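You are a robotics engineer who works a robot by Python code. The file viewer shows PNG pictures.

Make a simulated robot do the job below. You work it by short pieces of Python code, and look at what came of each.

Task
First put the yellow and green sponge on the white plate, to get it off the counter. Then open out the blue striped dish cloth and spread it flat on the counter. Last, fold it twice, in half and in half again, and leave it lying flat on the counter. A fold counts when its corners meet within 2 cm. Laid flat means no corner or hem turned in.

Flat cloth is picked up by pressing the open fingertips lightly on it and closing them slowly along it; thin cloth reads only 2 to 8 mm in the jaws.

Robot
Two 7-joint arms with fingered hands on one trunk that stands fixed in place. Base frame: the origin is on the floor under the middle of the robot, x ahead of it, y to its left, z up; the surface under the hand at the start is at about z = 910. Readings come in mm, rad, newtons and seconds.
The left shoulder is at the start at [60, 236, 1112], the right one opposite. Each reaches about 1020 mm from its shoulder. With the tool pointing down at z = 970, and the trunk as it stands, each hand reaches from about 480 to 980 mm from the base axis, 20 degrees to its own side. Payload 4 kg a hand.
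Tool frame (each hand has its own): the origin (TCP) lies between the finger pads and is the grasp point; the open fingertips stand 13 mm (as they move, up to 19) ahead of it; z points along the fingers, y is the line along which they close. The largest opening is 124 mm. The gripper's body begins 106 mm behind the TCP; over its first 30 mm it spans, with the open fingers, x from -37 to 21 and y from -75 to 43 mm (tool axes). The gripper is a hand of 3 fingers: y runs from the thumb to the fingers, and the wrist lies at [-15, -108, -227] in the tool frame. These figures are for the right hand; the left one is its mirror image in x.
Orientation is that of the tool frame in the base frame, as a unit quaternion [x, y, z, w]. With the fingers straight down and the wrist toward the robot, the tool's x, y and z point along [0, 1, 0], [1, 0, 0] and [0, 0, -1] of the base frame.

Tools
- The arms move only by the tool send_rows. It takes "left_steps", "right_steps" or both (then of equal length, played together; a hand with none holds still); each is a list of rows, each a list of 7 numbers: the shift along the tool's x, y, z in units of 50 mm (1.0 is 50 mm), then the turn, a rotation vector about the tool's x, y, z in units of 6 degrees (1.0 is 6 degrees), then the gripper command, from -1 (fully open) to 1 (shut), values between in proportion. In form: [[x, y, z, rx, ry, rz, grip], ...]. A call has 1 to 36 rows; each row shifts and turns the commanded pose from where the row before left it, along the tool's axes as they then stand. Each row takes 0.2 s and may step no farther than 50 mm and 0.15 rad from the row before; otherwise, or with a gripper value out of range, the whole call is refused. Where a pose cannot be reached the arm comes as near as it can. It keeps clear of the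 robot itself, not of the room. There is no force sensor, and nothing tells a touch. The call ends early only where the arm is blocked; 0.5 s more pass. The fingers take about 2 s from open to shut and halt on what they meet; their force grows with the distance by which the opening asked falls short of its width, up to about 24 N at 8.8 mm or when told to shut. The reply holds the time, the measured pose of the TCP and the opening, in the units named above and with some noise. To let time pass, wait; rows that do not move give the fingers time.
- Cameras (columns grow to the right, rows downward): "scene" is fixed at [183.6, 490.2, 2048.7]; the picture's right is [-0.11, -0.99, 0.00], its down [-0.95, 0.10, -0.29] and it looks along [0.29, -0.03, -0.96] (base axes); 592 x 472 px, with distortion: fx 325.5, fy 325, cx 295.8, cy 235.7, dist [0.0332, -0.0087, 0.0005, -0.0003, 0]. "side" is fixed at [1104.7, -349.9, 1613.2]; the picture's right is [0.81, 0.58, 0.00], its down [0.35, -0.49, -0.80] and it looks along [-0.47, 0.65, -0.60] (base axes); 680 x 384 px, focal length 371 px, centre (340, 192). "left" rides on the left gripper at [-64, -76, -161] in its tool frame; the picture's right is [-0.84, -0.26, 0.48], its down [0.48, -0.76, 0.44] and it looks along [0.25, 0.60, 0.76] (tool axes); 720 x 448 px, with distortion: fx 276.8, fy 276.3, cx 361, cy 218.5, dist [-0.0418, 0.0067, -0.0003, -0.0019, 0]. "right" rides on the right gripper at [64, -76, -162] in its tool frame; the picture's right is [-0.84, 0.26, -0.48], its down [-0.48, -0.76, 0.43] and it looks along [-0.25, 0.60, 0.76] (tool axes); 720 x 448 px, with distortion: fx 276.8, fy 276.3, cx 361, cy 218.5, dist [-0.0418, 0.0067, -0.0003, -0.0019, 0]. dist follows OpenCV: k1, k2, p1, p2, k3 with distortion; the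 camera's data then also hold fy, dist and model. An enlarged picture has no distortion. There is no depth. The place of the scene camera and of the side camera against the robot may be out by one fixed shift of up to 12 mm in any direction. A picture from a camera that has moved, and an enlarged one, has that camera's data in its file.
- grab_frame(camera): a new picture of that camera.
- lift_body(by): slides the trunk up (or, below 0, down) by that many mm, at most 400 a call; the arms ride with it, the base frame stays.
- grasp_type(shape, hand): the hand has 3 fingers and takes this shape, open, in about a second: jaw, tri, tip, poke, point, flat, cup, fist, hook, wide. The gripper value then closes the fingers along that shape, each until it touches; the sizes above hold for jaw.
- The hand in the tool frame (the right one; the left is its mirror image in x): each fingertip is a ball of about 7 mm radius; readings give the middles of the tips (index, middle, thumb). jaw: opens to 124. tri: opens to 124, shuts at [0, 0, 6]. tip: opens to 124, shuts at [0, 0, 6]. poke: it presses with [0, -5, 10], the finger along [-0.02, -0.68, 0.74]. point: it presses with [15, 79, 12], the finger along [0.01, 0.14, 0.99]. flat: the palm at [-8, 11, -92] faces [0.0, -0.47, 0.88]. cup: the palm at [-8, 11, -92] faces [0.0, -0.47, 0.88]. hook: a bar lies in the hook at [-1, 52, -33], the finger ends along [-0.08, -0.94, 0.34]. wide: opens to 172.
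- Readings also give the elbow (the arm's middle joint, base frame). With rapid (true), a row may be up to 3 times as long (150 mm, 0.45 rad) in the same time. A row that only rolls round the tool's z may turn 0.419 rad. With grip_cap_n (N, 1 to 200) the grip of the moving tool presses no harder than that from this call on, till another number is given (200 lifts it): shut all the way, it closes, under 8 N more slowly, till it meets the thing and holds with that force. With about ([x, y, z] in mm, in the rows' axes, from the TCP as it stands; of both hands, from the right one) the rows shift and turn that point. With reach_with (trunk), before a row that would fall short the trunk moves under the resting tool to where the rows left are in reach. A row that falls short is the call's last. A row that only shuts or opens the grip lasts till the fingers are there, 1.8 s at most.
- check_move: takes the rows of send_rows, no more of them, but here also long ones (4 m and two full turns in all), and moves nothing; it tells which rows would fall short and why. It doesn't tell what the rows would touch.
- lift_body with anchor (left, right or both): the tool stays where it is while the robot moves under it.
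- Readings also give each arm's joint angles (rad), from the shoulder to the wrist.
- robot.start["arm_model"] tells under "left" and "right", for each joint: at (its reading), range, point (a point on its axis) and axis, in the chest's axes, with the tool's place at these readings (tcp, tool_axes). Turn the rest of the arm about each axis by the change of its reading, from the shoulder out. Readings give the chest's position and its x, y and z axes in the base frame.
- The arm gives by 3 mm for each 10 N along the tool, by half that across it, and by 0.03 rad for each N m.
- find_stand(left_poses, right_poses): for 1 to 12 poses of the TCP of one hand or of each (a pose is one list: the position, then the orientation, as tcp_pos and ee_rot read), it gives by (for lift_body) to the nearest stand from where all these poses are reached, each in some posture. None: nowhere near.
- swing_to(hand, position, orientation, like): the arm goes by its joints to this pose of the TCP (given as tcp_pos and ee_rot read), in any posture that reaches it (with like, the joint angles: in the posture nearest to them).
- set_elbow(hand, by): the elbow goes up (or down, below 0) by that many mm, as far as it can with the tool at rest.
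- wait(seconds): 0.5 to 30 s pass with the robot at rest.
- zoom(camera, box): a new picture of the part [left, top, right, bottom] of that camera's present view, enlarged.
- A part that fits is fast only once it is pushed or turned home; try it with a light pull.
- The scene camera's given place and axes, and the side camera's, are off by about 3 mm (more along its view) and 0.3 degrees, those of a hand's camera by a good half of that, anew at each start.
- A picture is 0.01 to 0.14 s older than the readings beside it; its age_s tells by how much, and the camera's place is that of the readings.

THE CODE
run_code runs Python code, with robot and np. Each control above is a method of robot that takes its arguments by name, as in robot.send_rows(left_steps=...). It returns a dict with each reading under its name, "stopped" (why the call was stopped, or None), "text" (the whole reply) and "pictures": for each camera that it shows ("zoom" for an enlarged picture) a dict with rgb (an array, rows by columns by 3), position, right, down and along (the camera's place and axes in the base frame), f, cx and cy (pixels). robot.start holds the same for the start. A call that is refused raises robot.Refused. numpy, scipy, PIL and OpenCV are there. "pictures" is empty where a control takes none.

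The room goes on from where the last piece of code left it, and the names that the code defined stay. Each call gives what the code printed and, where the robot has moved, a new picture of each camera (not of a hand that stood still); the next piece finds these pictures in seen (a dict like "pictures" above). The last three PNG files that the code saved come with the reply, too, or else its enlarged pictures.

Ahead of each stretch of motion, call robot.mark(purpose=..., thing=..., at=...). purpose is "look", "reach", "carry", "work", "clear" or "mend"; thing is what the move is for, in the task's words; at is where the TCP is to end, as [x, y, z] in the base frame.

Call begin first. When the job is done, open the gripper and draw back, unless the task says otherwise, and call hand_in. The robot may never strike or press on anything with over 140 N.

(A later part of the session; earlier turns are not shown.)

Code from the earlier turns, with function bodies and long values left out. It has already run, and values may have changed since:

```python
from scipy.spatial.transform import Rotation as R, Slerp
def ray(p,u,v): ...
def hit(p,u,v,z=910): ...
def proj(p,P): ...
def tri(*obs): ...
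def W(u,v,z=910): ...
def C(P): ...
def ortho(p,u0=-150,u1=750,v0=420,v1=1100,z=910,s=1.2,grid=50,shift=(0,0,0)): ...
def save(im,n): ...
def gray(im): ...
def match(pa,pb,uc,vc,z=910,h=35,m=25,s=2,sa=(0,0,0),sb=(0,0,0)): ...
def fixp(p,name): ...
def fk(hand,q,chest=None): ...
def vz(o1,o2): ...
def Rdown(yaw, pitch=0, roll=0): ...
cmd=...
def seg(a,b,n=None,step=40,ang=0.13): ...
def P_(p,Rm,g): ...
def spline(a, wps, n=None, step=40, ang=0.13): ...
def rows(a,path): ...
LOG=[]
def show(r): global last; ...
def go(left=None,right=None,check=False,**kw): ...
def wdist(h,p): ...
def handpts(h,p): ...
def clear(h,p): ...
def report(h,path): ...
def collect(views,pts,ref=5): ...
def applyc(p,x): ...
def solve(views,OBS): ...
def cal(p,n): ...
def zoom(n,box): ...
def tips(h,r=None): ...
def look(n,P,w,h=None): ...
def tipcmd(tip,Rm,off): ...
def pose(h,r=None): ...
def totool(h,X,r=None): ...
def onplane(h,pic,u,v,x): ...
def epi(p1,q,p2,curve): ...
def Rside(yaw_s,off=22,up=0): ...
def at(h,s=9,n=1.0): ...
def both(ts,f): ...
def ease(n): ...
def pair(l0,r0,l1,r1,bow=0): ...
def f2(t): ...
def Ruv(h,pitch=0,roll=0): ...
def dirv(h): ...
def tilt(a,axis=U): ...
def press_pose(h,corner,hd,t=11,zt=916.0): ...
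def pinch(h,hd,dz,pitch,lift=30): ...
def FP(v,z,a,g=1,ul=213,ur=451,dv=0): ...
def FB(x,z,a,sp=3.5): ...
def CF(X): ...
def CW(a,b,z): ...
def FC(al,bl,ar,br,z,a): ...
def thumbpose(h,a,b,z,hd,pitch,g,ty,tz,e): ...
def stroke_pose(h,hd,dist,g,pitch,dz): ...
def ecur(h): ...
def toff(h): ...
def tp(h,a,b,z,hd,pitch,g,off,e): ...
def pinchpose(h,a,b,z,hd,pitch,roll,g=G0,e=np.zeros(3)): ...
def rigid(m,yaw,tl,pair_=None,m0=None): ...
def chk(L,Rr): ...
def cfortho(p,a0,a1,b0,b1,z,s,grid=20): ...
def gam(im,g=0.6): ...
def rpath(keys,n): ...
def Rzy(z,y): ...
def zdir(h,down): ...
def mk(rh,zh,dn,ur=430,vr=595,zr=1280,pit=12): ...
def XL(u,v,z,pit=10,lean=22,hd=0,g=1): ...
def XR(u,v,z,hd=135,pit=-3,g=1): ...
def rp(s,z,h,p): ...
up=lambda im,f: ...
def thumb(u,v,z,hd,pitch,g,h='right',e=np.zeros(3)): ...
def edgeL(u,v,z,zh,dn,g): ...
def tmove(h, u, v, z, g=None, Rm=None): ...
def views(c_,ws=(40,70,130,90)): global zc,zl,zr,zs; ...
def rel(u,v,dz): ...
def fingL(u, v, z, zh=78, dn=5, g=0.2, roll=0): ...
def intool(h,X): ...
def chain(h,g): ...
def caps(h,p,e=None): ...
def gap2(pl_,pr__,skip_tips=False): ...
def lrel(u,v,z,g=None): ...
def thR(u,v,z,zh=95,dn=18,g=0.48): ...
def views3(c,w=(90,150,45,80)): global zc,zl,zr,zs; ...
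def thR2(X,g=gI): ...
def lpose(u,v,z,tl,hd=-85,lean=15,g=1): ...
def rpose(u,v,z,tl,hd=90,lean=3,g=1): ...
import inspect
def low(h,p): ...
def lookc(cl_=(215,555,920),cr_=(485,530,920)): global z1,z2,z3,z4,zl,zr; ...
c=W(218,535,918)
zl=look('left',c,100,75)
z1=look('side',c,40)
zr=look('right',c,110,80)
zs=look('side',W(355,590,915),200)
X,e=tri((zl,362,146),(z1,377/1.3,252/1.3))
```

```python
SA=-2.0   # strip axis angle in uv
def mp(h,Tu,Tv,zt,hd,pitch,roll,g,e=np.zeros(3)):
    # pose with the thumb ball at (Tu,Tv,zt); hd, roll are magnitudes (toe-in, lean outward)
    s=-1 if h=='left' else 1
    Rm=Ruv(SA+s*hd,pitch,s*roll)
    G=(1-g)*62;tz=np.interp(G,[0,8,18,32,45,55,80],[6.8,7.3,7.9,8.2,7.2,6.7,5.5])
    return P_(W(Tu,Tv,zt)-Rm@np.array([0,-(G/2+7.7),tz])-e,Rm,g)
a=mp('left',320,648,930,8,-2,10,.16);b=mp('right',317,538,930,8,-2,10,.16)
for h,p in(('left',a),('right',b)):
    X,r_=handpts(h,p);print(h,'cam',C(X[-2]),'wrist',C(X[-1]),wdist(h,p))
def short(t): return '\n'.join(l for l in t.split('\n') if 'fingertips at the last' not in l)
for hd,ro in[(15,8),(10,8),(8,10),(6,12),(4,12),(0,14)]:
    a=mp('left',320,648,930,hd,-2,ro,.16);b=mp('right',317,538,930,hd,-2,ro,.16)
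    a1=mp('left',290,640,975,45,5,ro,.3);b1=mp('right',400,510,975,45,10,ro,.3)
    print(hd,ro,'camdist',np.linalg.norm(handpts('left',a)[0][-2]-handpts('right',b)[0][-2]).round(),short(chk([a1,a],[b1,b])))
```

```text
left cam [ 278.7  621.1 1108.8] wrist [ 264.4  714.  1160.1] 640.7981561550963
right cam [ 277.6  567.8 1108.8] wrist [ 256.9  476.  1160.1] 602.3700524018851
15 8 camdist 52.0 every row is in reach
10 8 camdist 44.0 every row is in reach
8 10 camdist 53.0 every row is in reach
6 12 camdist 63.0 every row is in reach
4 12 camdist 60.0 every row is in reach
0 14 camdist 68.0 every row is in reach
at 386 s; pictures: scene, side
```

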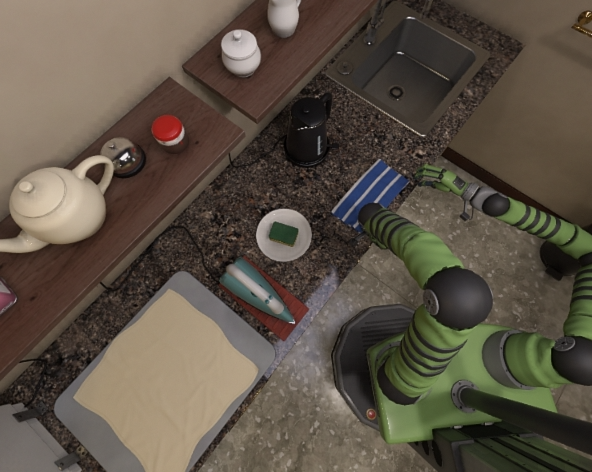

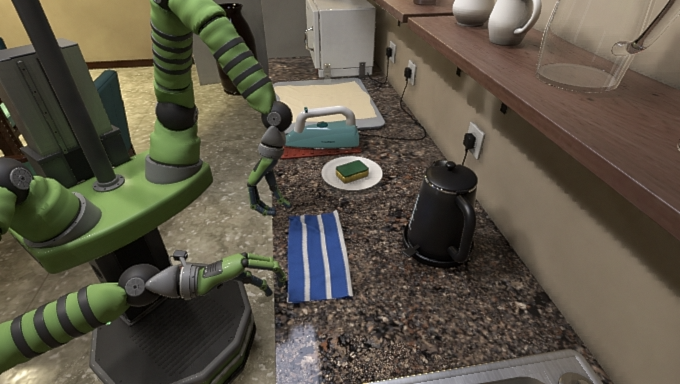

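```python
for hd,ro in[(5,9),(5,8),(5,6),(5,4)]:
    a=mp('left',320,648,930,hd,-2,ro,.16);b=mp('right',317,538,930,hd,-2,ro,.16)
    a1=mp('left',290,640,975,45,5,ro,.3);b1=mp('right',400,510,975,45,10,ro,.3)
    print(hd,ro,'camdist',np.linalg.norm(handpts('left',a)[0][-2]-handpts('right',b)[0][-2]).round(),short(chk([a1,a],[b1,b]))[:400])
def rig(pair,u,v,z,yaw,tl):
    # the two hands as one body: middle of the TCPs to (u,v,z), turned by yaw, then tilted about the ridge
    a,b=pair;m0=(a[0]+b[0])/2;Q=R.from_euler('z',yaw,degrees=True).as_matrix()
    ax=(b[0]-a[0])*[1,1,0];ax/=np.linalg.norm(ax)
    Tm=R.from_rotvec(Q@ax*np.radians(tl)).as_matrix()@Q;m=W(u,v,z)
    return P_(m+Tm@(a[0]-m0),Tm@a[1],a[2]),P_(m+Tm@(b[0]-m0),Tm@b[1],b[2])
hd,ro=5,12
a=mp('left',320,648,930,hd,-2,ro,.16);b=mp('right',317,538,930,hd,-2,ro,.16)
a1=mp('left',290,640,975,45,5,ro,.3);b1=mp('right',400,510,975,45,10,ro,.3)
a2=mp('left',369,646,918,hd,-4,ro,1);b2=mp('right',366,536,918,hd,-4,ro,1)
print(C((a2[0]+b2[0])/2))
K=[(375,591,1065,0,0),(370,520,1070,45,0),(360,452,1065,90,0),(360,452,1015,90,0),(360,540,975,90,0),(360,660,940,90,-8)]
PP=[rig((a2,b2),*k) for k in K]
print(short(chk([a1,a,a2]+[p[0] for p in PP],[b1,b,b2]+[p[1] for p in PP])))
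print([(round(wdist('left',p[0])),round(wdist('right',p[1]))) for p in PP])
```

```text
5 9 camdist 43.0 every row is in reach
5 8 camdist 37.0 every row is in reach
5 6 camdist 25.0 every row is in reach
5 4 camdist 13.0 every row is in reach
[375.7 590.7 924.1]
left hand would fall short: row 6 (row 6: joint 7 at its end (1 is at the shoulder); short by 4.0 mm and 0.017 rad; another posture of the arm reaches the last pose; with reach_with the robot looks for a place from which the rows are in reach)
right hand would fall short: row 9 (row 9: joint 7 at its end (1 is at the shoulder); short by 47.0 mm and 0.052 rad; another posture of the arm reaches the last pose; with reach_with the robot looks for a place from which the rows are in reach)
[(684, 622), (522, 556), (431, 584), (413, 571), (445, 640), (542, 777)]
at 386 s; pictures: scene, side
```

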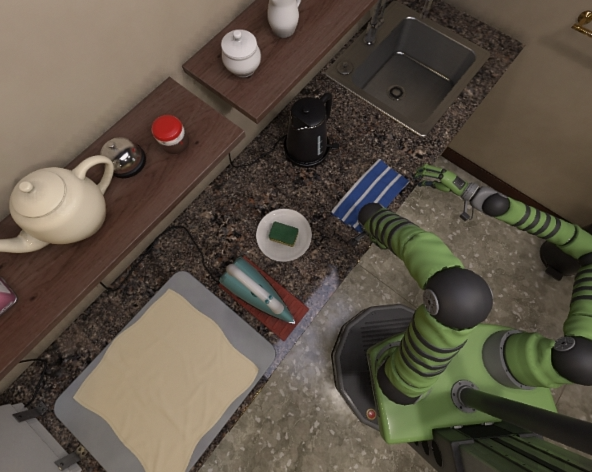

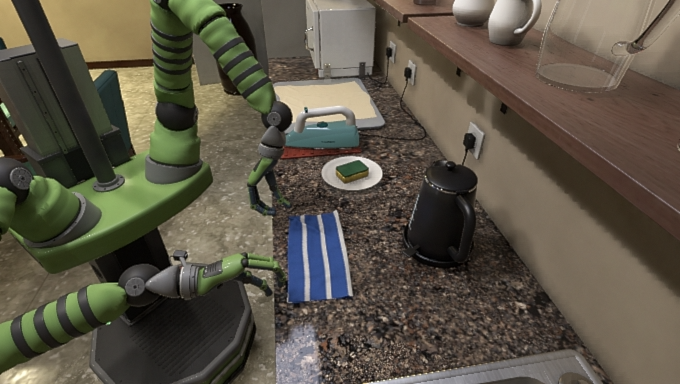

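```python
import re
def brief(t):
    t=short(t)
    if t.startswith('every'): return 'OK'
    return ' | '.join(m[0]+' r'+m[1]+' '+m[2][:8]+' '+m[3] for m in re.findall(r'(left|right) hand would fall short: rows? [\d ,to-]+\(row (\d+): (.*?); short by ([\d.]+ mm and [\d.]+)',t)) or t[:200]
for lane in (320,340,360,380):
  for yaw in (75,82,88):
    K=[(375,591,1065,0,0),((375+lane)/2,520,1070,yaw/2,0),(lane,455,1060,yaw,0),(lane,455,1015,yaw,0),(lane,540,975,yaw,0),(lane,650,940,yaw,0),(lane,660,935,yaw,0),(lane,660,935,yaw,-6)]
    PP=[rig((a2,b2),*k) for k in K]
    print(lane,yaw,brief(chk([a1,a,a2]+[p[0] for p in PP],[b1,b,b2]+[p[1] for p in PP])))
print(robot.start['arm_model']['right'] if False else [[round(x,2) for x in j['range']] for j in (robot.start['arm_model']['right']['joints'] if 'joints' in robot.start['arm_model']['right'] else [])])
```

```text
320 75 OK
320 82 OK
320 88 OK
340 75 OK
340 82 OK
340 88 right r11 joint 7  0.0 mm and 0.07
360 75 OK
360 82 OK
360 88 right r10 joint 7  12.0 mm and 0.0
380 75 OK
380 82 OK
380 88 left r6 joint 7  3.0 mm and 0.017 | right r9 joint 7  19.0 mm and 0.0
[]
at 386 s; pictures: scene, side
```

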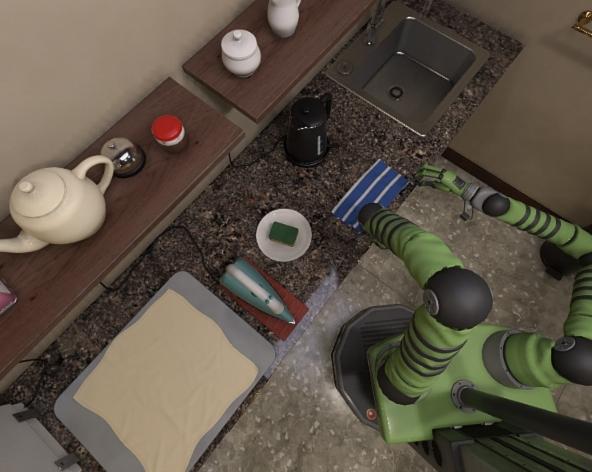

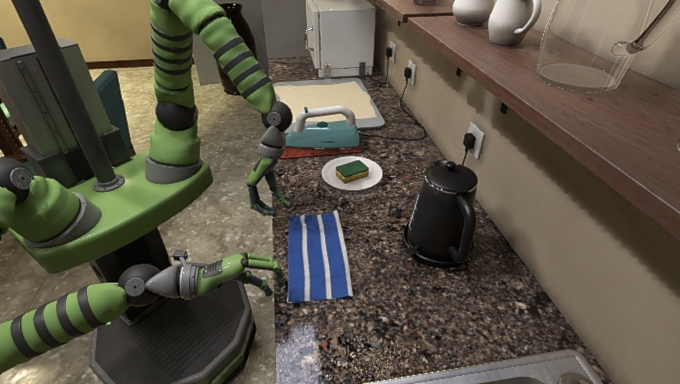

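```python
G2=0.16
def camgap(a,b):
    XL_,rl=handpts('left',a);XR_,rr=handpts('right',b)
    D=np.linalg.norm(XL_[:,None]-XR_[None],axis=2)-rl[:,None]-rr[None]
    return D.min()
a=mp('left',320,648,931,5,-0.5,12.5,G2);b=mp('right',319,538,931,5,-0.5,12.5,G2)
a1=mp('left',262,612,975,48,6,14,.3);b1=mp('right',405,500,975,45,14,12,.3)
a15=mp('left',310,650,952,12,0,13,G2);b15=mp('right',330,532,952,12,2,13,G2)
Lp=spline(cmd['left'],[a1,a15,a],n=18);Rp=spline(cmd['right'],[b1,b15,b],n=18)
print(brief(chk(Lp,Rp)));report('left',Lp);report('right',Rp)
print([round(camgap(p,q)) for p,q in zip(Lp,Rp)]);print([round(gap2(p,q)) for p,q in zip(Lp,Rp)])
print([round(low('left',p)) for p in Lp],[round(low('right',p)) for p in Rp])
print(max(np.linalg.norm(x[3:6]) for x in rows(cmd['left'],Lp)),max(np.linalg.norm(x[3:6]) for x in rows(cmd['right'],Rp)))
a2=mp('left',369,646,918,5,-3,12.5,1);b2=mp('right',368,536,918,5,-3,12.5,1)
K=[(377,591,1065,0,0),(345,520,1070,43,0),(312,455,1060,86,0),(312,455,1015,86,0),(320,540,975,86,0),(330,650,940,84,-4),(331,660,935,84,-10)]
PP=[rig((a2,b2),*k) for k in K]
print(brief(chk(Lp+[a2]+[p[0] for p in PP],Rp+[b2]+[p[1] for p in PP])))
```

```text
OK
left 18 rows; wrist max 657 {'kettle': 80, 'handle': 200, 'switch': 125, 'shelf': 170}
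right 18 rows; wrist max 595 {'kettle': 261, 'handle': 324, 'switch': 236, 'shelf': 371}
[210, 192, 174, 155, 137, 121, 107, 97, 91, 80, 68, 63, 54, 50, 53, 43, 28, 15]
[233, 221, 206, 189, 171, 152, 133, 116, 100, 88, 78, 65, 60, 58, 55, 58, 62, 66]
[944, 949, 955, 960, 965, 969, 971, 971, 970, 970, 969, 967, 963, 959, 953, 948, 939, 925] [944, 949, 953, 956, 960, 963, 965, 967, 969, 970, 970, 967, 964, 959, 953, 947, 938, 926]
1.0984878471833035 1.0586342489282925
OK
at 386 s; pictures: scene, side
```

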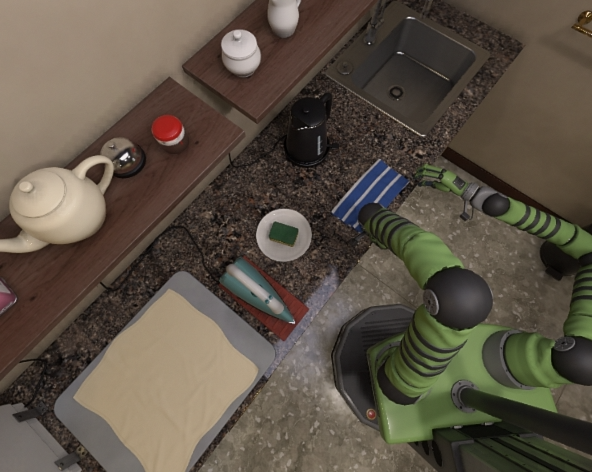

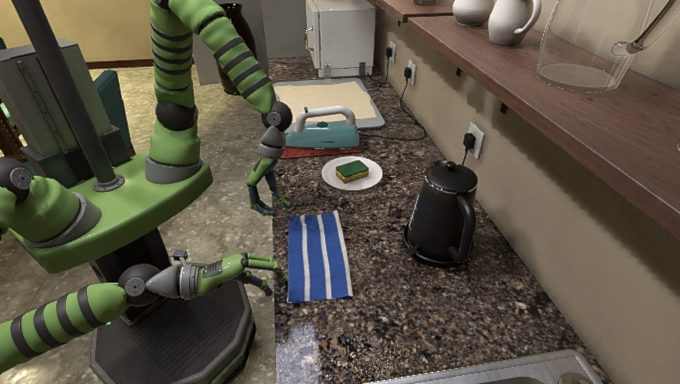

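```python
ah=mp('left',319,649,940,7,-0.5,13.5,G2);bh=mp('right',320,537,940,7,-0.5,13.5,G2)
a15=mp('left',308,648,958,15,1,13.5,G2);b15=mp('right',335,530,958,15,3,13.5,G2)
Lp=spline(cmd['left'],[a1,a15,ah],n=17);Rp=spline(cmd['right'],[b1,b15,bh],n=17)
t=brief(chk(Lp,Rp));print(t,[round(camgap(p,q)) for p,q in zip(Lp,Rp)][-6:])
if t=='OK':
    robot.mark(purpose='reach',thing='dish cloth',at=bh[0].tolist())
    r=go(left=Lp,right=Rp)
    for h in('left','right'): print(h,[C(t).round(1) for t in tips(h)])
    zc=look('scene',W(300,590,1050),150);zs=look('side',W(330,590,1010),260)
    z3=look('side',W(275,593,1120),90)
    save(gam(up(zc['rgb'],1.5),.6),'a.png');save(gam(up(zs['rgb'],1.6),.6),'b.png');save(gam(z3['rgb'],.6),'c.png')
```

```text
OK [58, 50, 49, 51, 38, 27]
left uvz [353.1 646.3 948.4] err [0.5 1.  2. ] aerr 0.2 g 0.16 gap 52.7 [[-8.3, 33.6, 5.0], [9.6, 32.6, 5.1], [0.5, -33.6, 6.6]] q [-0.436, 1.016, -0.986, 1.368, -1.906, -1.241, 1.478]
right uvz [351.1 534.9 948.2] err [-2.7 -3.5  1.8] aerr 0.3 g 0.16 gap 52.9 [[7.7, 32.4, 4.9], [-7.4, 33.3, 4.4], [-1.1, -34.1, 7.7]] q [0.068, 1.56, 1.368, 1.639, 0.902, -1.936, -0.96]
t 390.9 stopped None chest [3.8, 0.1, 1113.7]
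left [array([384.8, 631.9, 945.2]), array([386.5, 649.2, 941. ]), array([319.7, 650.5, 942.1])]
right [array([382.7, 546.2, 945.1]), array([384.8, 531.5, 942. ]), array([317. , 532.7, 940.6])]
at 391 s; pictures: scene, right, left, side, a.png, b.png, c.png
```

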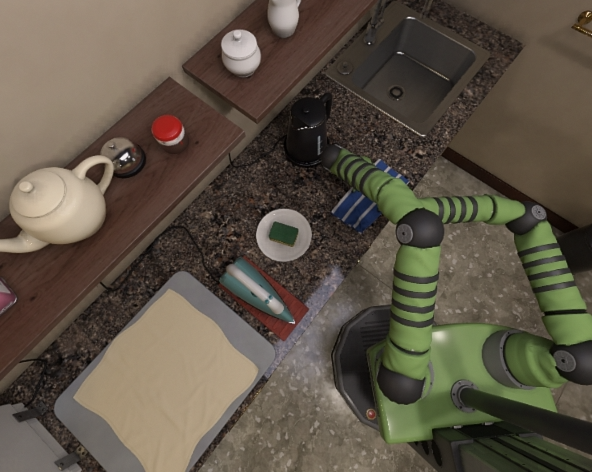

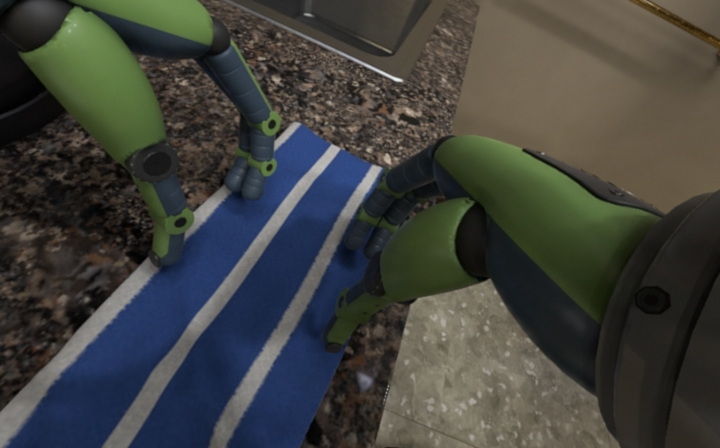

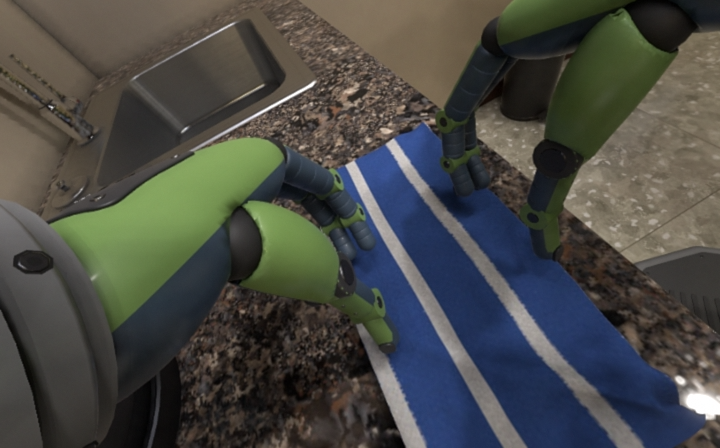

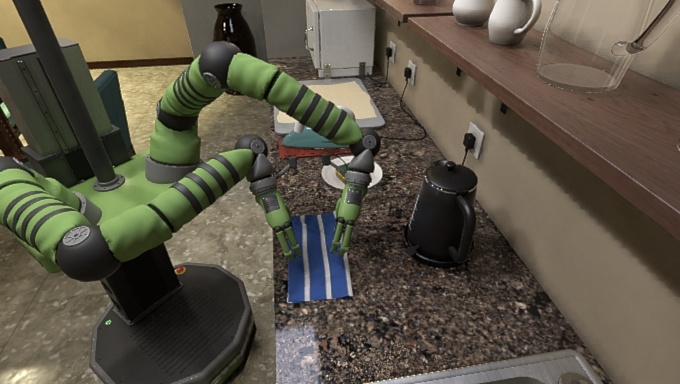

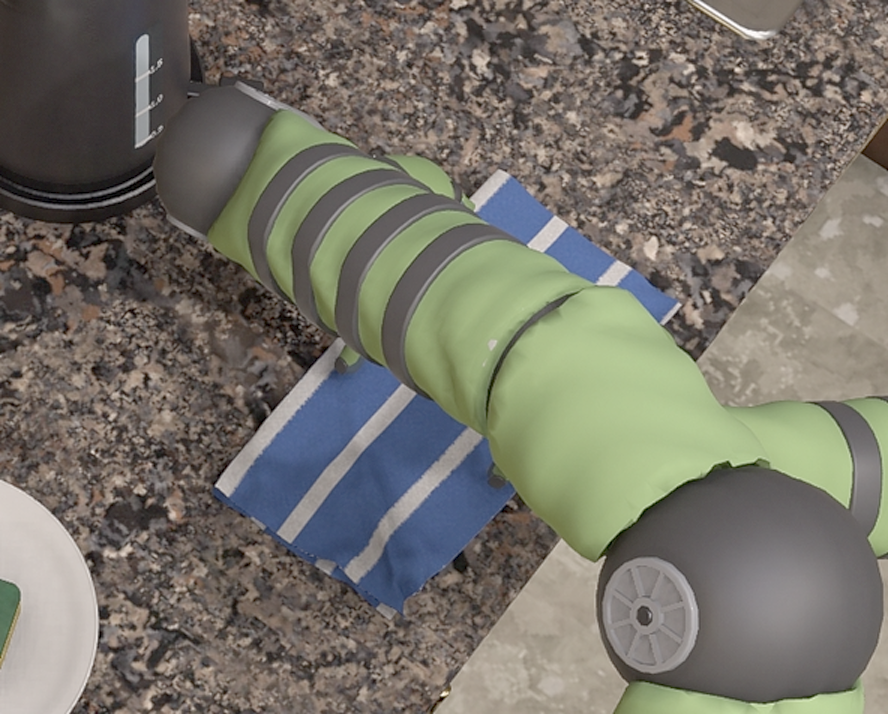

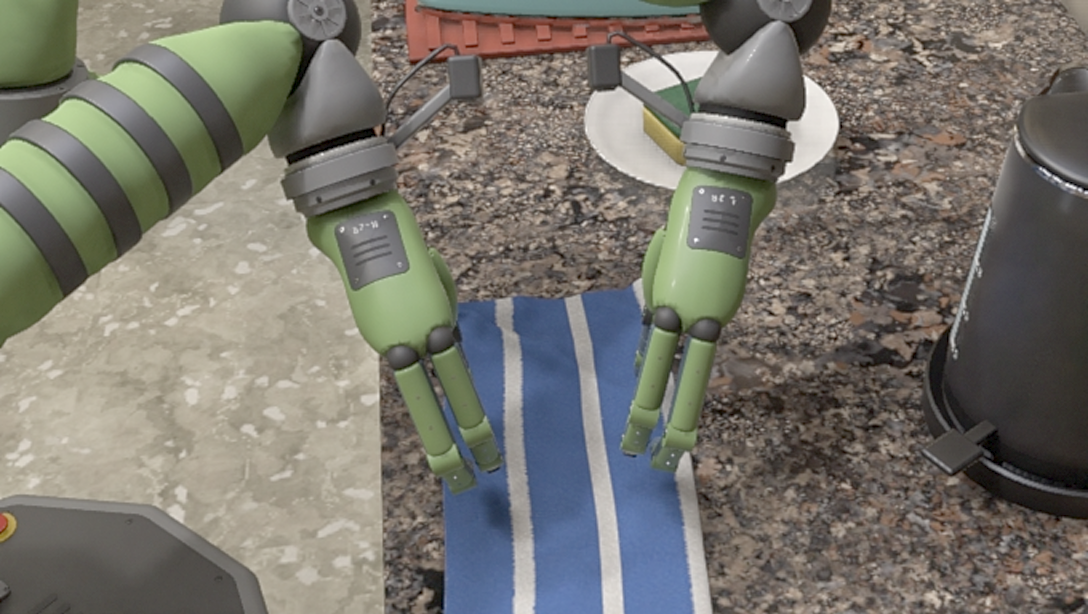

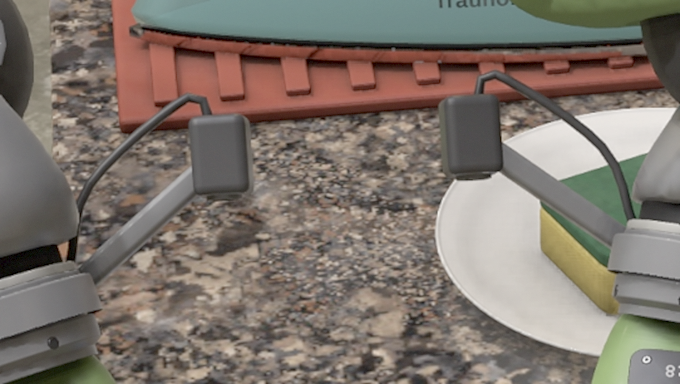

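```python
zc0=look('scene',W(355,590,915),140);zs0=look('side',W(355,590,915),200)
eL=ecur('left');eR=ecur('right')
HD,RO=3,10.5
aP=mp('left',320,647,915.6,HD,-1.0,RO,G2,eL);bP=mp('right',319,540,915.6,HD,-1.0,RO,G2,eR)
print('camdist',camgap(P_(aP[0]+eL,aP[1],aP[2]),P_(bP[0]+eR,bP[1],bP[2]))+50)
aQ=mp('left',320,647,924,HD,-1.0,RO,G2,eL);bQ=mp('right',319,540,924,HD,-1.0,RO,G2,eR)
Lp=seg(cmd['left'],aQ,3)+seg(aQ,aP,3);Rp=seg(cmd['right'],bQ,3)+seg(bQ,bP,3)
t=brief(chk(Lp,Rp));print(t)
if t=='OK' and camgap(P_(aP[0]+eL,aP[1],aP[2]),P_(bP[0]+eR,bP[1],bP[2]))+50>38:
    robot.mark(purpose='reach',thing='dish cloth',at=bP[0].tolist())
    r=go(left=Lp,right=Rp)
    for h in('left','right'): print(h,[C(t).round(1) for t in tips(h)])
    zl=look('left',W(353,560,915),260,190);zr=look('right',W(353,630,915),260,190)
    zs=look('side',W(350,592,925),110)
    save(gam(np.hstack([zl['rgb'],zr['rgb']]),.55),'a.png');save(gam(up(zs['rgb'],1.5),.6),'b.png')
```

```text
camdist 46.918663962180396
OK
left uvz [352.6 643.6 925.3] err [-0.8 -0.7  5.6] aerr 0.3 g 0.16 gap 53.2 [[-8.3, 33.6, 5.0], [8.6, 32.0, 3.8], [-0.2, -35.5, 6.8]] q [-0.475, 1.018, -0.993, 1.456, -1.848, -1.126, 1.436]
right uvz [352.3 541.3 925.2] err [-3.3 -1.5  5.3] aerr 0.3 g 0.16 gap 51.1 [[7.7, 32.4, 4.9], [-8.5, 32.9, 4.0], [-0.4, -33.9, 7.5]] q [-0.012, 1.457, 1.194, 1.548, 1.084, -1.836, -0.862]
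t 392.7 stopped None chest [3.1, 0.1, 1109.0]
left [array([385.2, 631.6, 921.3]), array([385.1, 648.6, 919.5]), array([317. , 645.4, 919.2])]
right [array([384.5, 550.4, 921.4]), array([385.2, 534.3, 919.3]), array([318.3, 541.6, 918.2])]
at 393 s; pictures: scene, right, left, side, a.png, b.png
```

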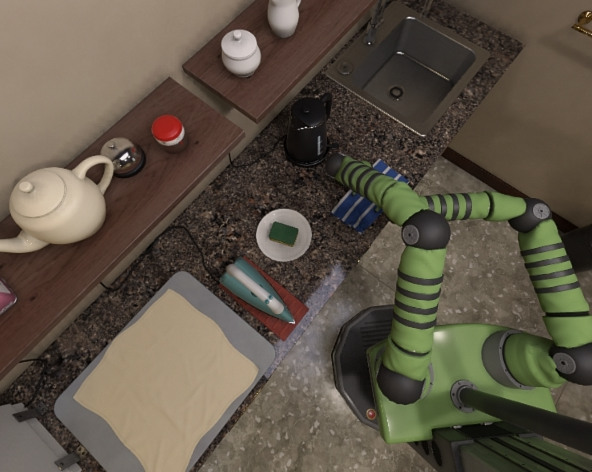

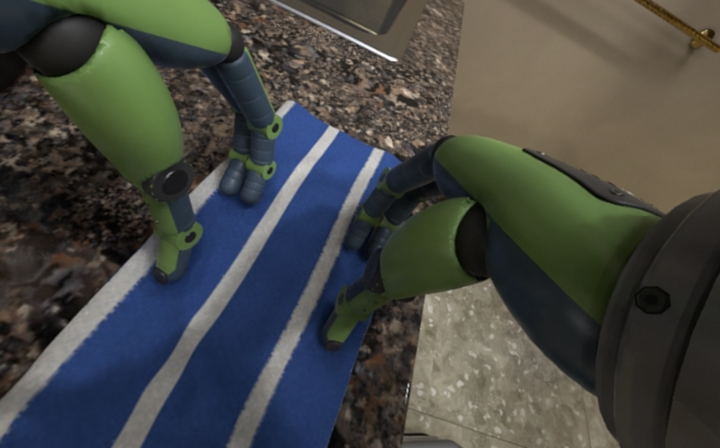

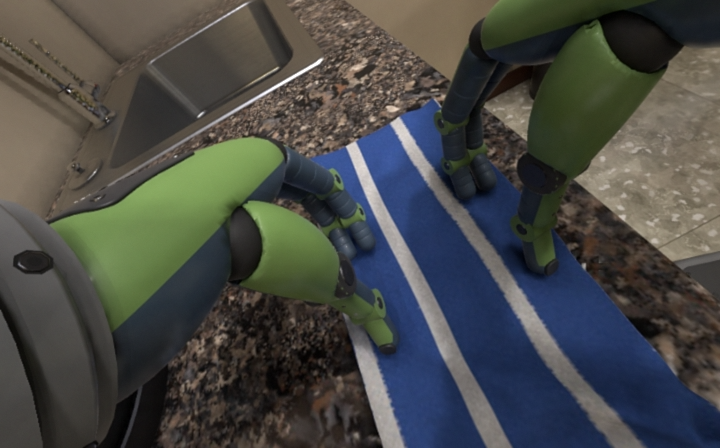

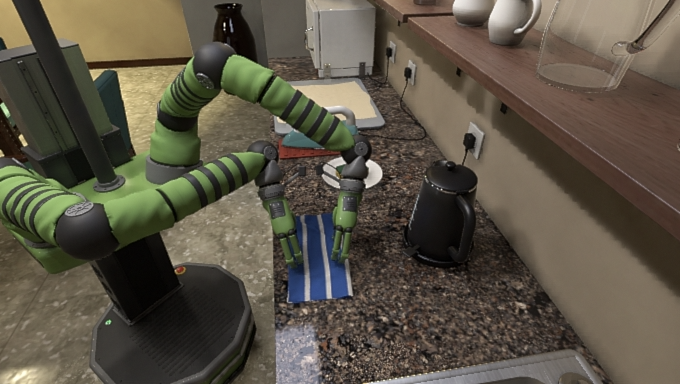

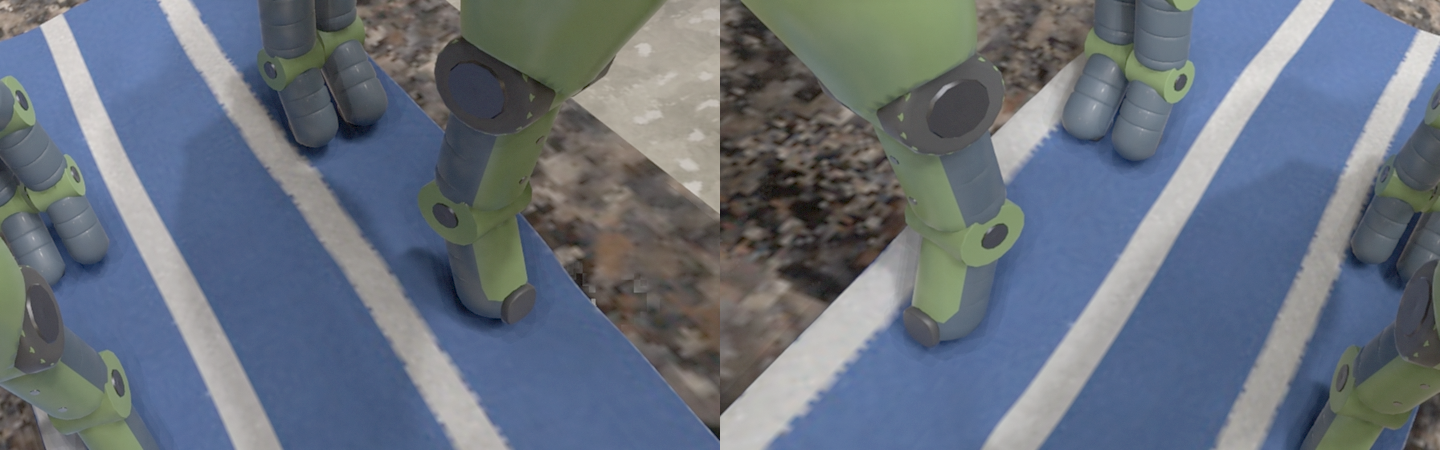

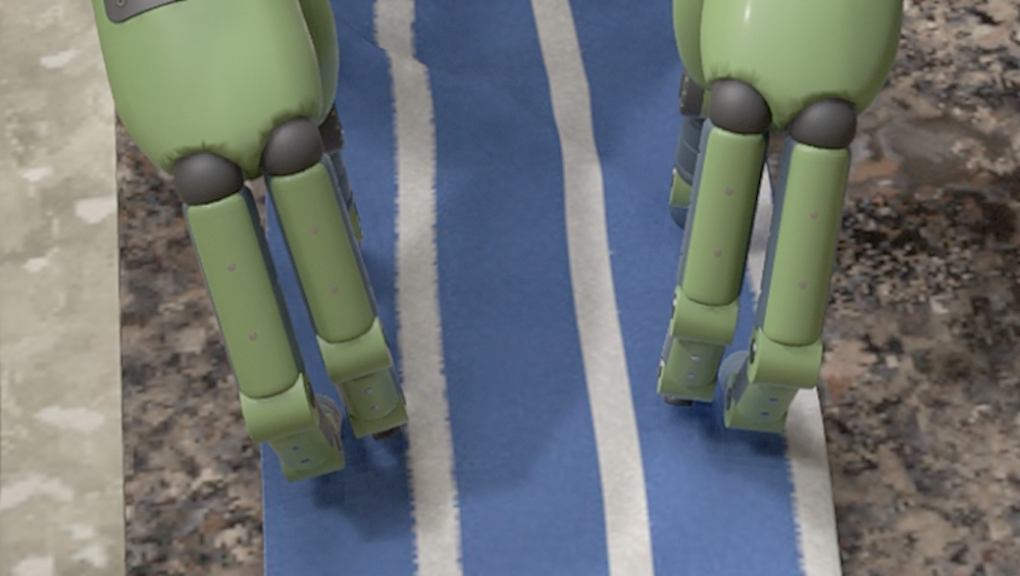

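```python
ax=dirv(SA) if False else np.array([np.cos(np.radians(SA)),np.sin(np.radians(SA))])
def closing(h,T0,e):
    out=[]
    for G in list(np.linspace(52,5,13)[1:]):
        g=1-G/62;d=(52.08-G)*np.cos(np.radians(HD));T=np.array(T0)+ax*d
        p=np.interp(G,[5,27,32,45,52],[-3.2,-3.1,-2.9,-1.5,-1.0])
        out.append(mp(h,T[0],T[1],915.8,HD,p,RO,g,e))
    q=out[-1]
    out+=[P_(q[0]+W(ax[0],ax[1],0)*1.0,q[1],1.0)]*1
    out+=[P_(out[-1][0],q[1],1.0)]*2
    return out
Lp=closing('left',(320,647),eL);Rp=closing('right',(319,540),eR)
t=brief(chk(Lp,Rp));print(t)
if t=='OK':
    robot.mark(purpose='work',thing='dish cloth',at=Rp[-1][0].tolist())
    r=go(left=Lp,right=Rp)
    for h in('left','right'): print(h,[C(t).round(1) for t in tips(h)])
    zl=look('left',W(377,570,925),260,190);zr=look('right',W(377,620,925),260,190)
    zs=look('side',W(370,592,925),200);zc=look('scene',W(355,590,915),140)
    save(gam(np.hstack([zl['rgb'],zr['rgb']]),.55),'a.png');save(gam(up(zs['rgb'],1.7),.6),'b.png')
    save(gam(np.vstack([ortho(zc,170,540,490,690,915,2.4,25),ortho(zs,170,540,490,690,915,2.4,25)]),.6),'c.png')
```

```text
OK
left uvz [377.  644.7 924.9] err [-1.2  0.   4.7] aerr 0.3 g 1.00 gap 7.0 [[-8.3, 7.4, 2.6], [9.0, 9.6, 3.9], [-0.8, -7.7, 7.0]] q [-0.48, 1.072, -0.997, 1.367, -1.869, -1.129, 1.529]
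right uvz [376.1 540.1 925.8] err [-4.1 -0.5  5.4] aerr 0.3 g 1.00 gap 7.4 [[7.2, 8.4, 4.3], [-8.5, 11.0, 4.4], [-0.2, -9.1, 7.2]] q [0.016, 1.386, 1.127, 1.545, 1.169, -1.724, -0.871]
t 396.0 stopped None chest [2.3, 0.4, 1112.2]
left [array([383.6, 635.5, 923.4]), array([387. , 652.1, 919. ]), array([368.8, 643.4, 918.6])]
right [array([384.2, 548.2, 922.5]), array([386.9, 532.8, 919.3]), array([366.6, 541.1, 919.2])]
at 396 s; pictures: scene, right, left, side, a.png, b.png, c.png
```

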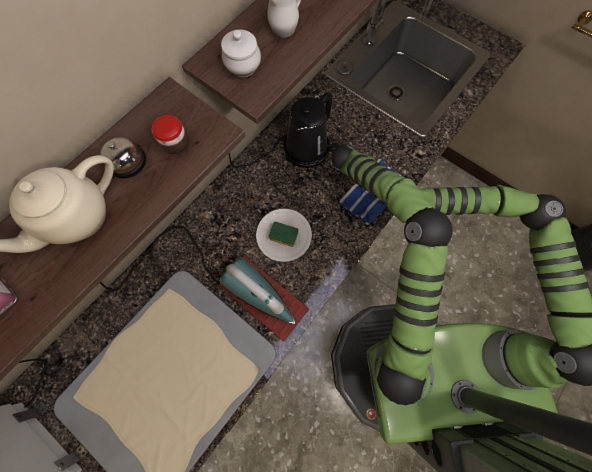

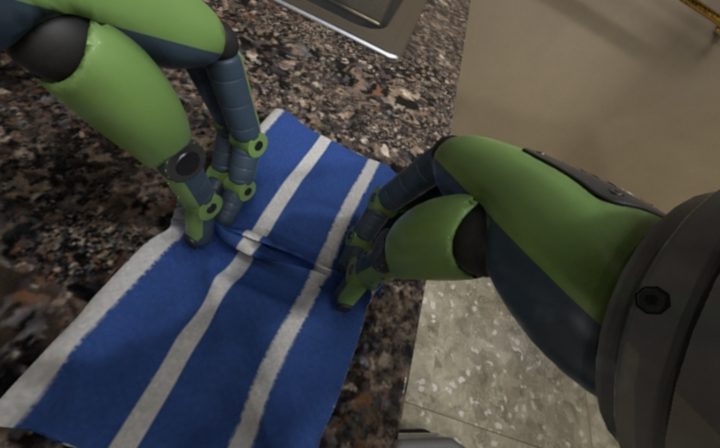

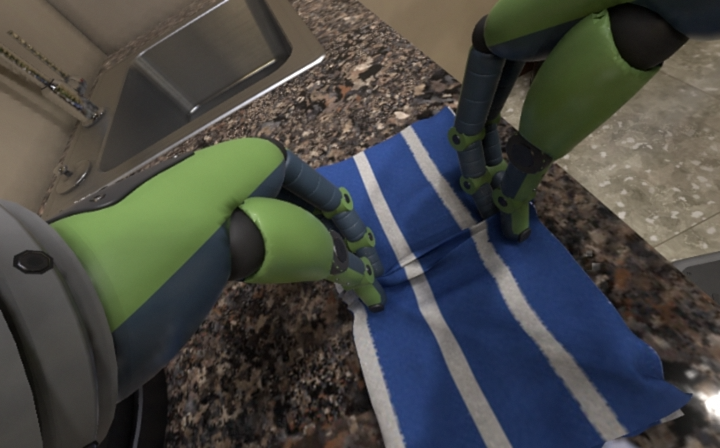

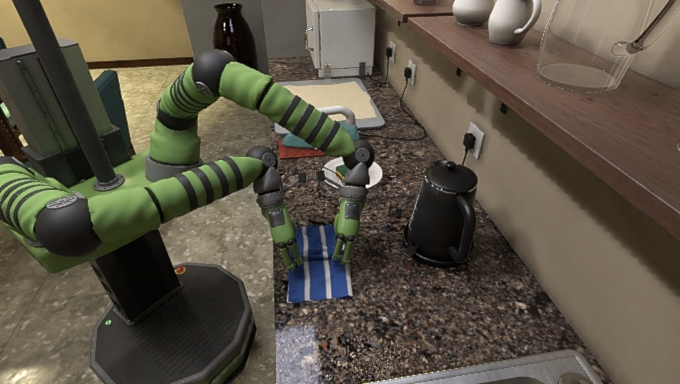

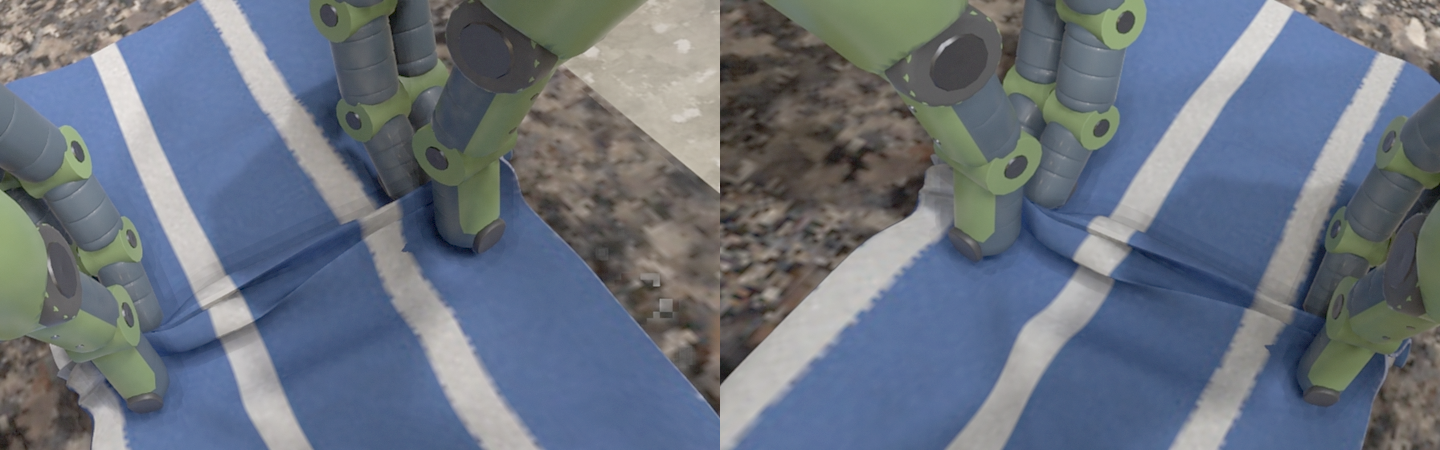

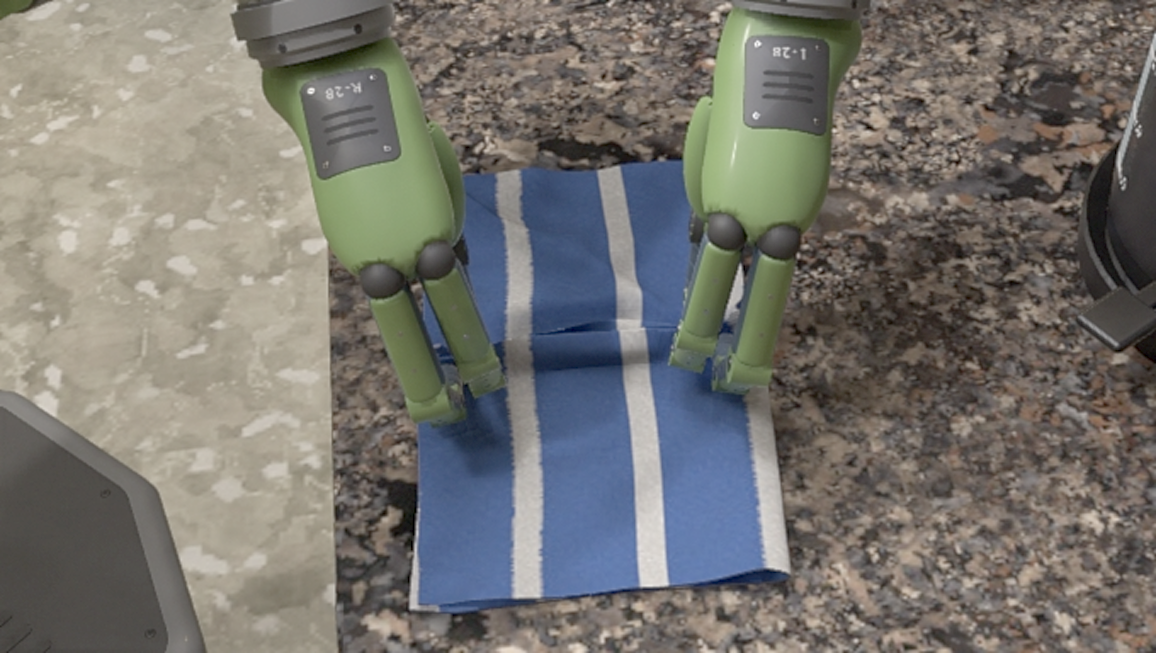

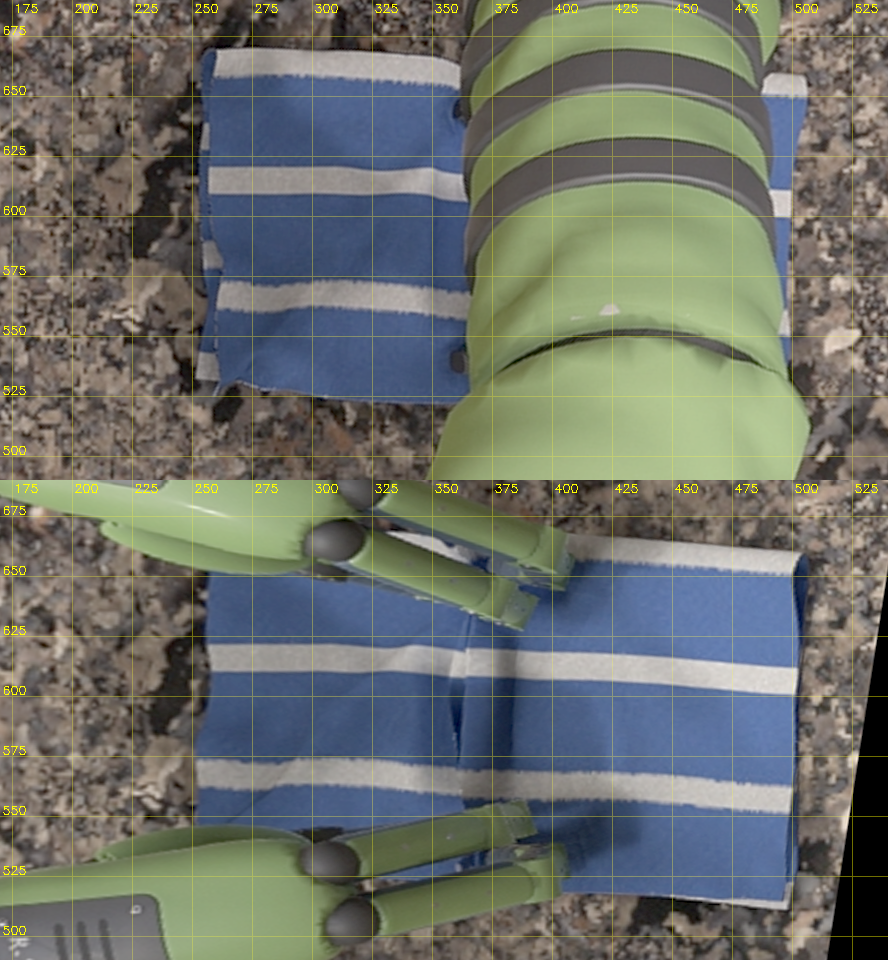

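```python
zl=look('left',W(376,575,922),130,95);zr=look('right',W(376,615,922),130,95)
zl2=look('left',W(376,525,918),60,45);zr2=look('right',W(376,662,918),60,45)
zs=look('side',W(376,592,922),70)
save(gam(np.hstack([zl['rgb'],zr['rgb']]),.5),'a.png');save(gam(np.hstack([zl2['rgb'],zr2['rgb']]),.5),'b.png');save(gam(up(zs['rgb'],1.5),.55),'c.png')
```

```text
at 396 s; pictures: a.png, b.png, c.png
```

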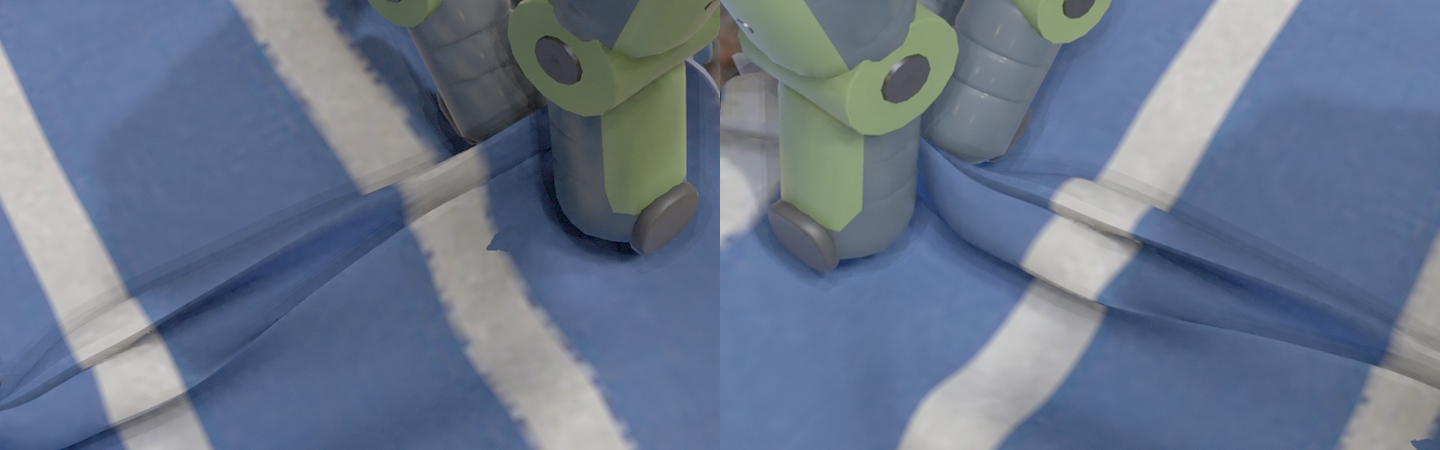

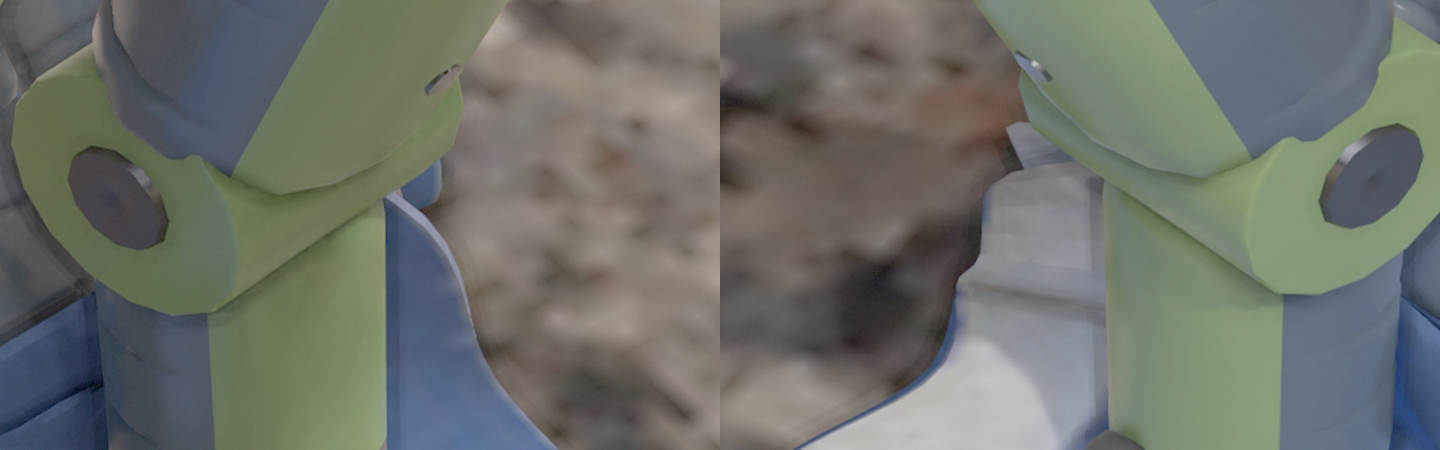

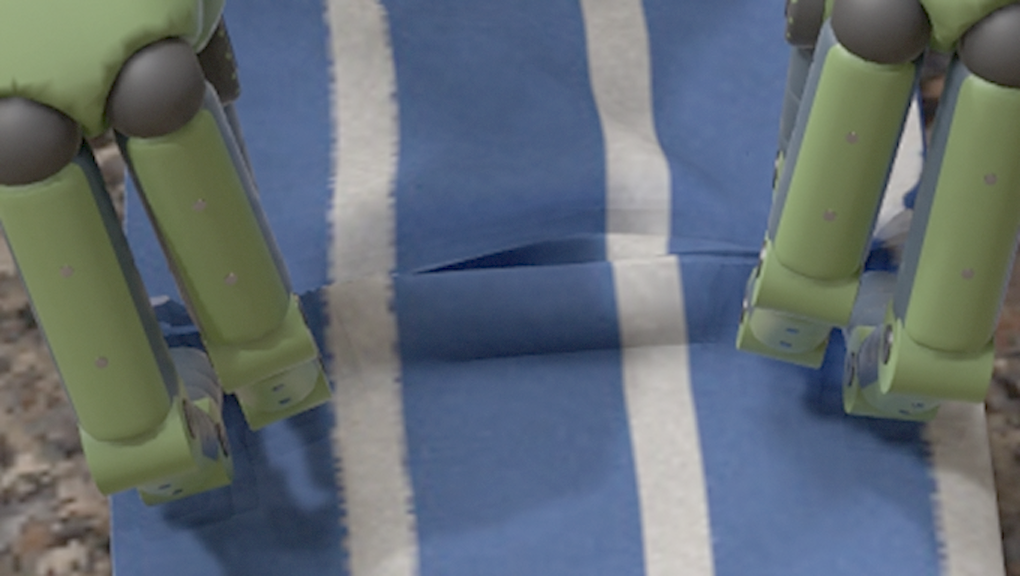

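```python
for nm,obs in dict(far=[(zl,130,298),(zr,430,208),(zs,610/1.5,262/1.5)],near=[(zl,157,323),(zr,420,240),(zs,608/1.5,234/1.5)],near2=[(zl,188,388),(zr,385,305),(zs,608/1.5,234/1.5)],
                   far1=[(zl,362,193),(zs,398/1.5,274/1.5)],near1=[(zl,410,222),(zr,1395-720,330)]).items():
    X,e=tri(*obs);print(nm,C(X),e)
print('base',C(hit(zs,623/1.5,350/1.5,914)),C(hit(zs,402/1.5,362/1.5,914)))
```

```text
far [378.8 607.6 929.9] [0.9, 0.7, 0.3]
near [373.4 606.8 931.1] [0.2, 1.1, 0.9]
near2 [365.9 607.4 923.5] [0.2, 0.7, 0.9]
far1 [376.7 572.2 930.4] [1.6, 1.6]
near1 [374.1 569.7 927.9] [2.8, 2.8]
base [384.5 608.4 914. ] [381.4 570.1 914. ]
at 396 s; pictures: none, as the robot has not moved
```

```python
def pit(G): return np.interp(G,[5,27,32,45,52,60],[-3.2,-3.1,-2.9,-1.5,-1.0,-0.7])
def gath(h,F,Gs,e,z=915.8):
    # fingers' balls stay at F (u; v of the thumb's line), the thumb follows the opening
    out=[]
    for G in Gs:
        T=np.array(F)-ax*(G+14.7)*np.cos(np.radians(HD))
        out.append(mp(h,T[0],T[1],z,HD,pit(G),RO,1-G/62,e))
    return out
FL_=np.array((320,647))+ax*(52.08+14.7)*np.cos(np.radians(HD));FR_=np.array((319,540))+ax*(52.08+14.7)*np.cos(np.radians(HD))
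Gs=list(np.linspace(7,55,11)[1:])
Lp=gath('left',FL_,Gs,eL);Rp=gath('right',FR_,Gs,eR)
t=brief(chk(Lp,Rp));print(t,FL_,FR_)
if t=='OK':
    robot.mark(purpose='mend',thing='dish cloth',at=Rp[-1][0].tolist())
    r=go(left=Lp,right=Rp)
    for h in('left','right'): print(h,[C(t).round(1) for t in tips(h)])
    def lookm(u=353):
        global zl,zr,zs,zc
        zl=look('left',W(u,575,920),220,160);zr=look('right',W(u,615,920),220,160)
        zs=look('side',W(360,592,925),200);zc=look('scene',W(355,590,915),140)
        save(gam(np.hstack([zl['rgb'],zr['rgb']]),.55),'a.png');z_=look('side',W(u,592,922),90);save(gam(up(z_['rgb'],1.5),.6),'b.png')
        save(gam(np.vstack([ortho(zc,170,540,490,690,915,2.4,25),ortho(zs,170,540,490,690,915,2.4,25)]),.6),'c.png')
        return z_
    zz=lookm()
```

```text
OK [386.6 644.7] [385.6 537.7]
left uvz [353.  644.6 925.6] err [1.1 0.4 5.8] aerr 0.3 g 0.11 gap 54.8 [[-7.6, 35.7, 4.5], [8.5, 35.2, 4.4], [0.3, -35.3, 7.3]] q [-0.475, 1.012, -0.99, 1.466, -1.845, -1.115, 1.428]
right uvz [351.7 539.7 925.7] err [-2.4 -3.3  5.7] aerr 0.3 g 0.11 gap 55.9 [[7.4, 30.3, 3.3], [-8.5, 38.1, 3.9], [-0.2, -33.8, 7.0]] q [-0.052, 1.377, 1.086, 1.548, 1.187, -1.752, -0.815]
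t 398.7 stopped None chest [1.8, -0.6, 1109.5]
left [array([387.8, 633.4, 922. ]), array([388.7, 649.2, 919.2]), array([317.7, 646.7, 918.9])]
right [array([381.8, 548. , 923.5]), array([389.8, 532.6, 919.9]), array([317.8, 540.3, 919.2])]
at 399 s; pictures: scene, right, left, side, a.png, b.png, c.png
```

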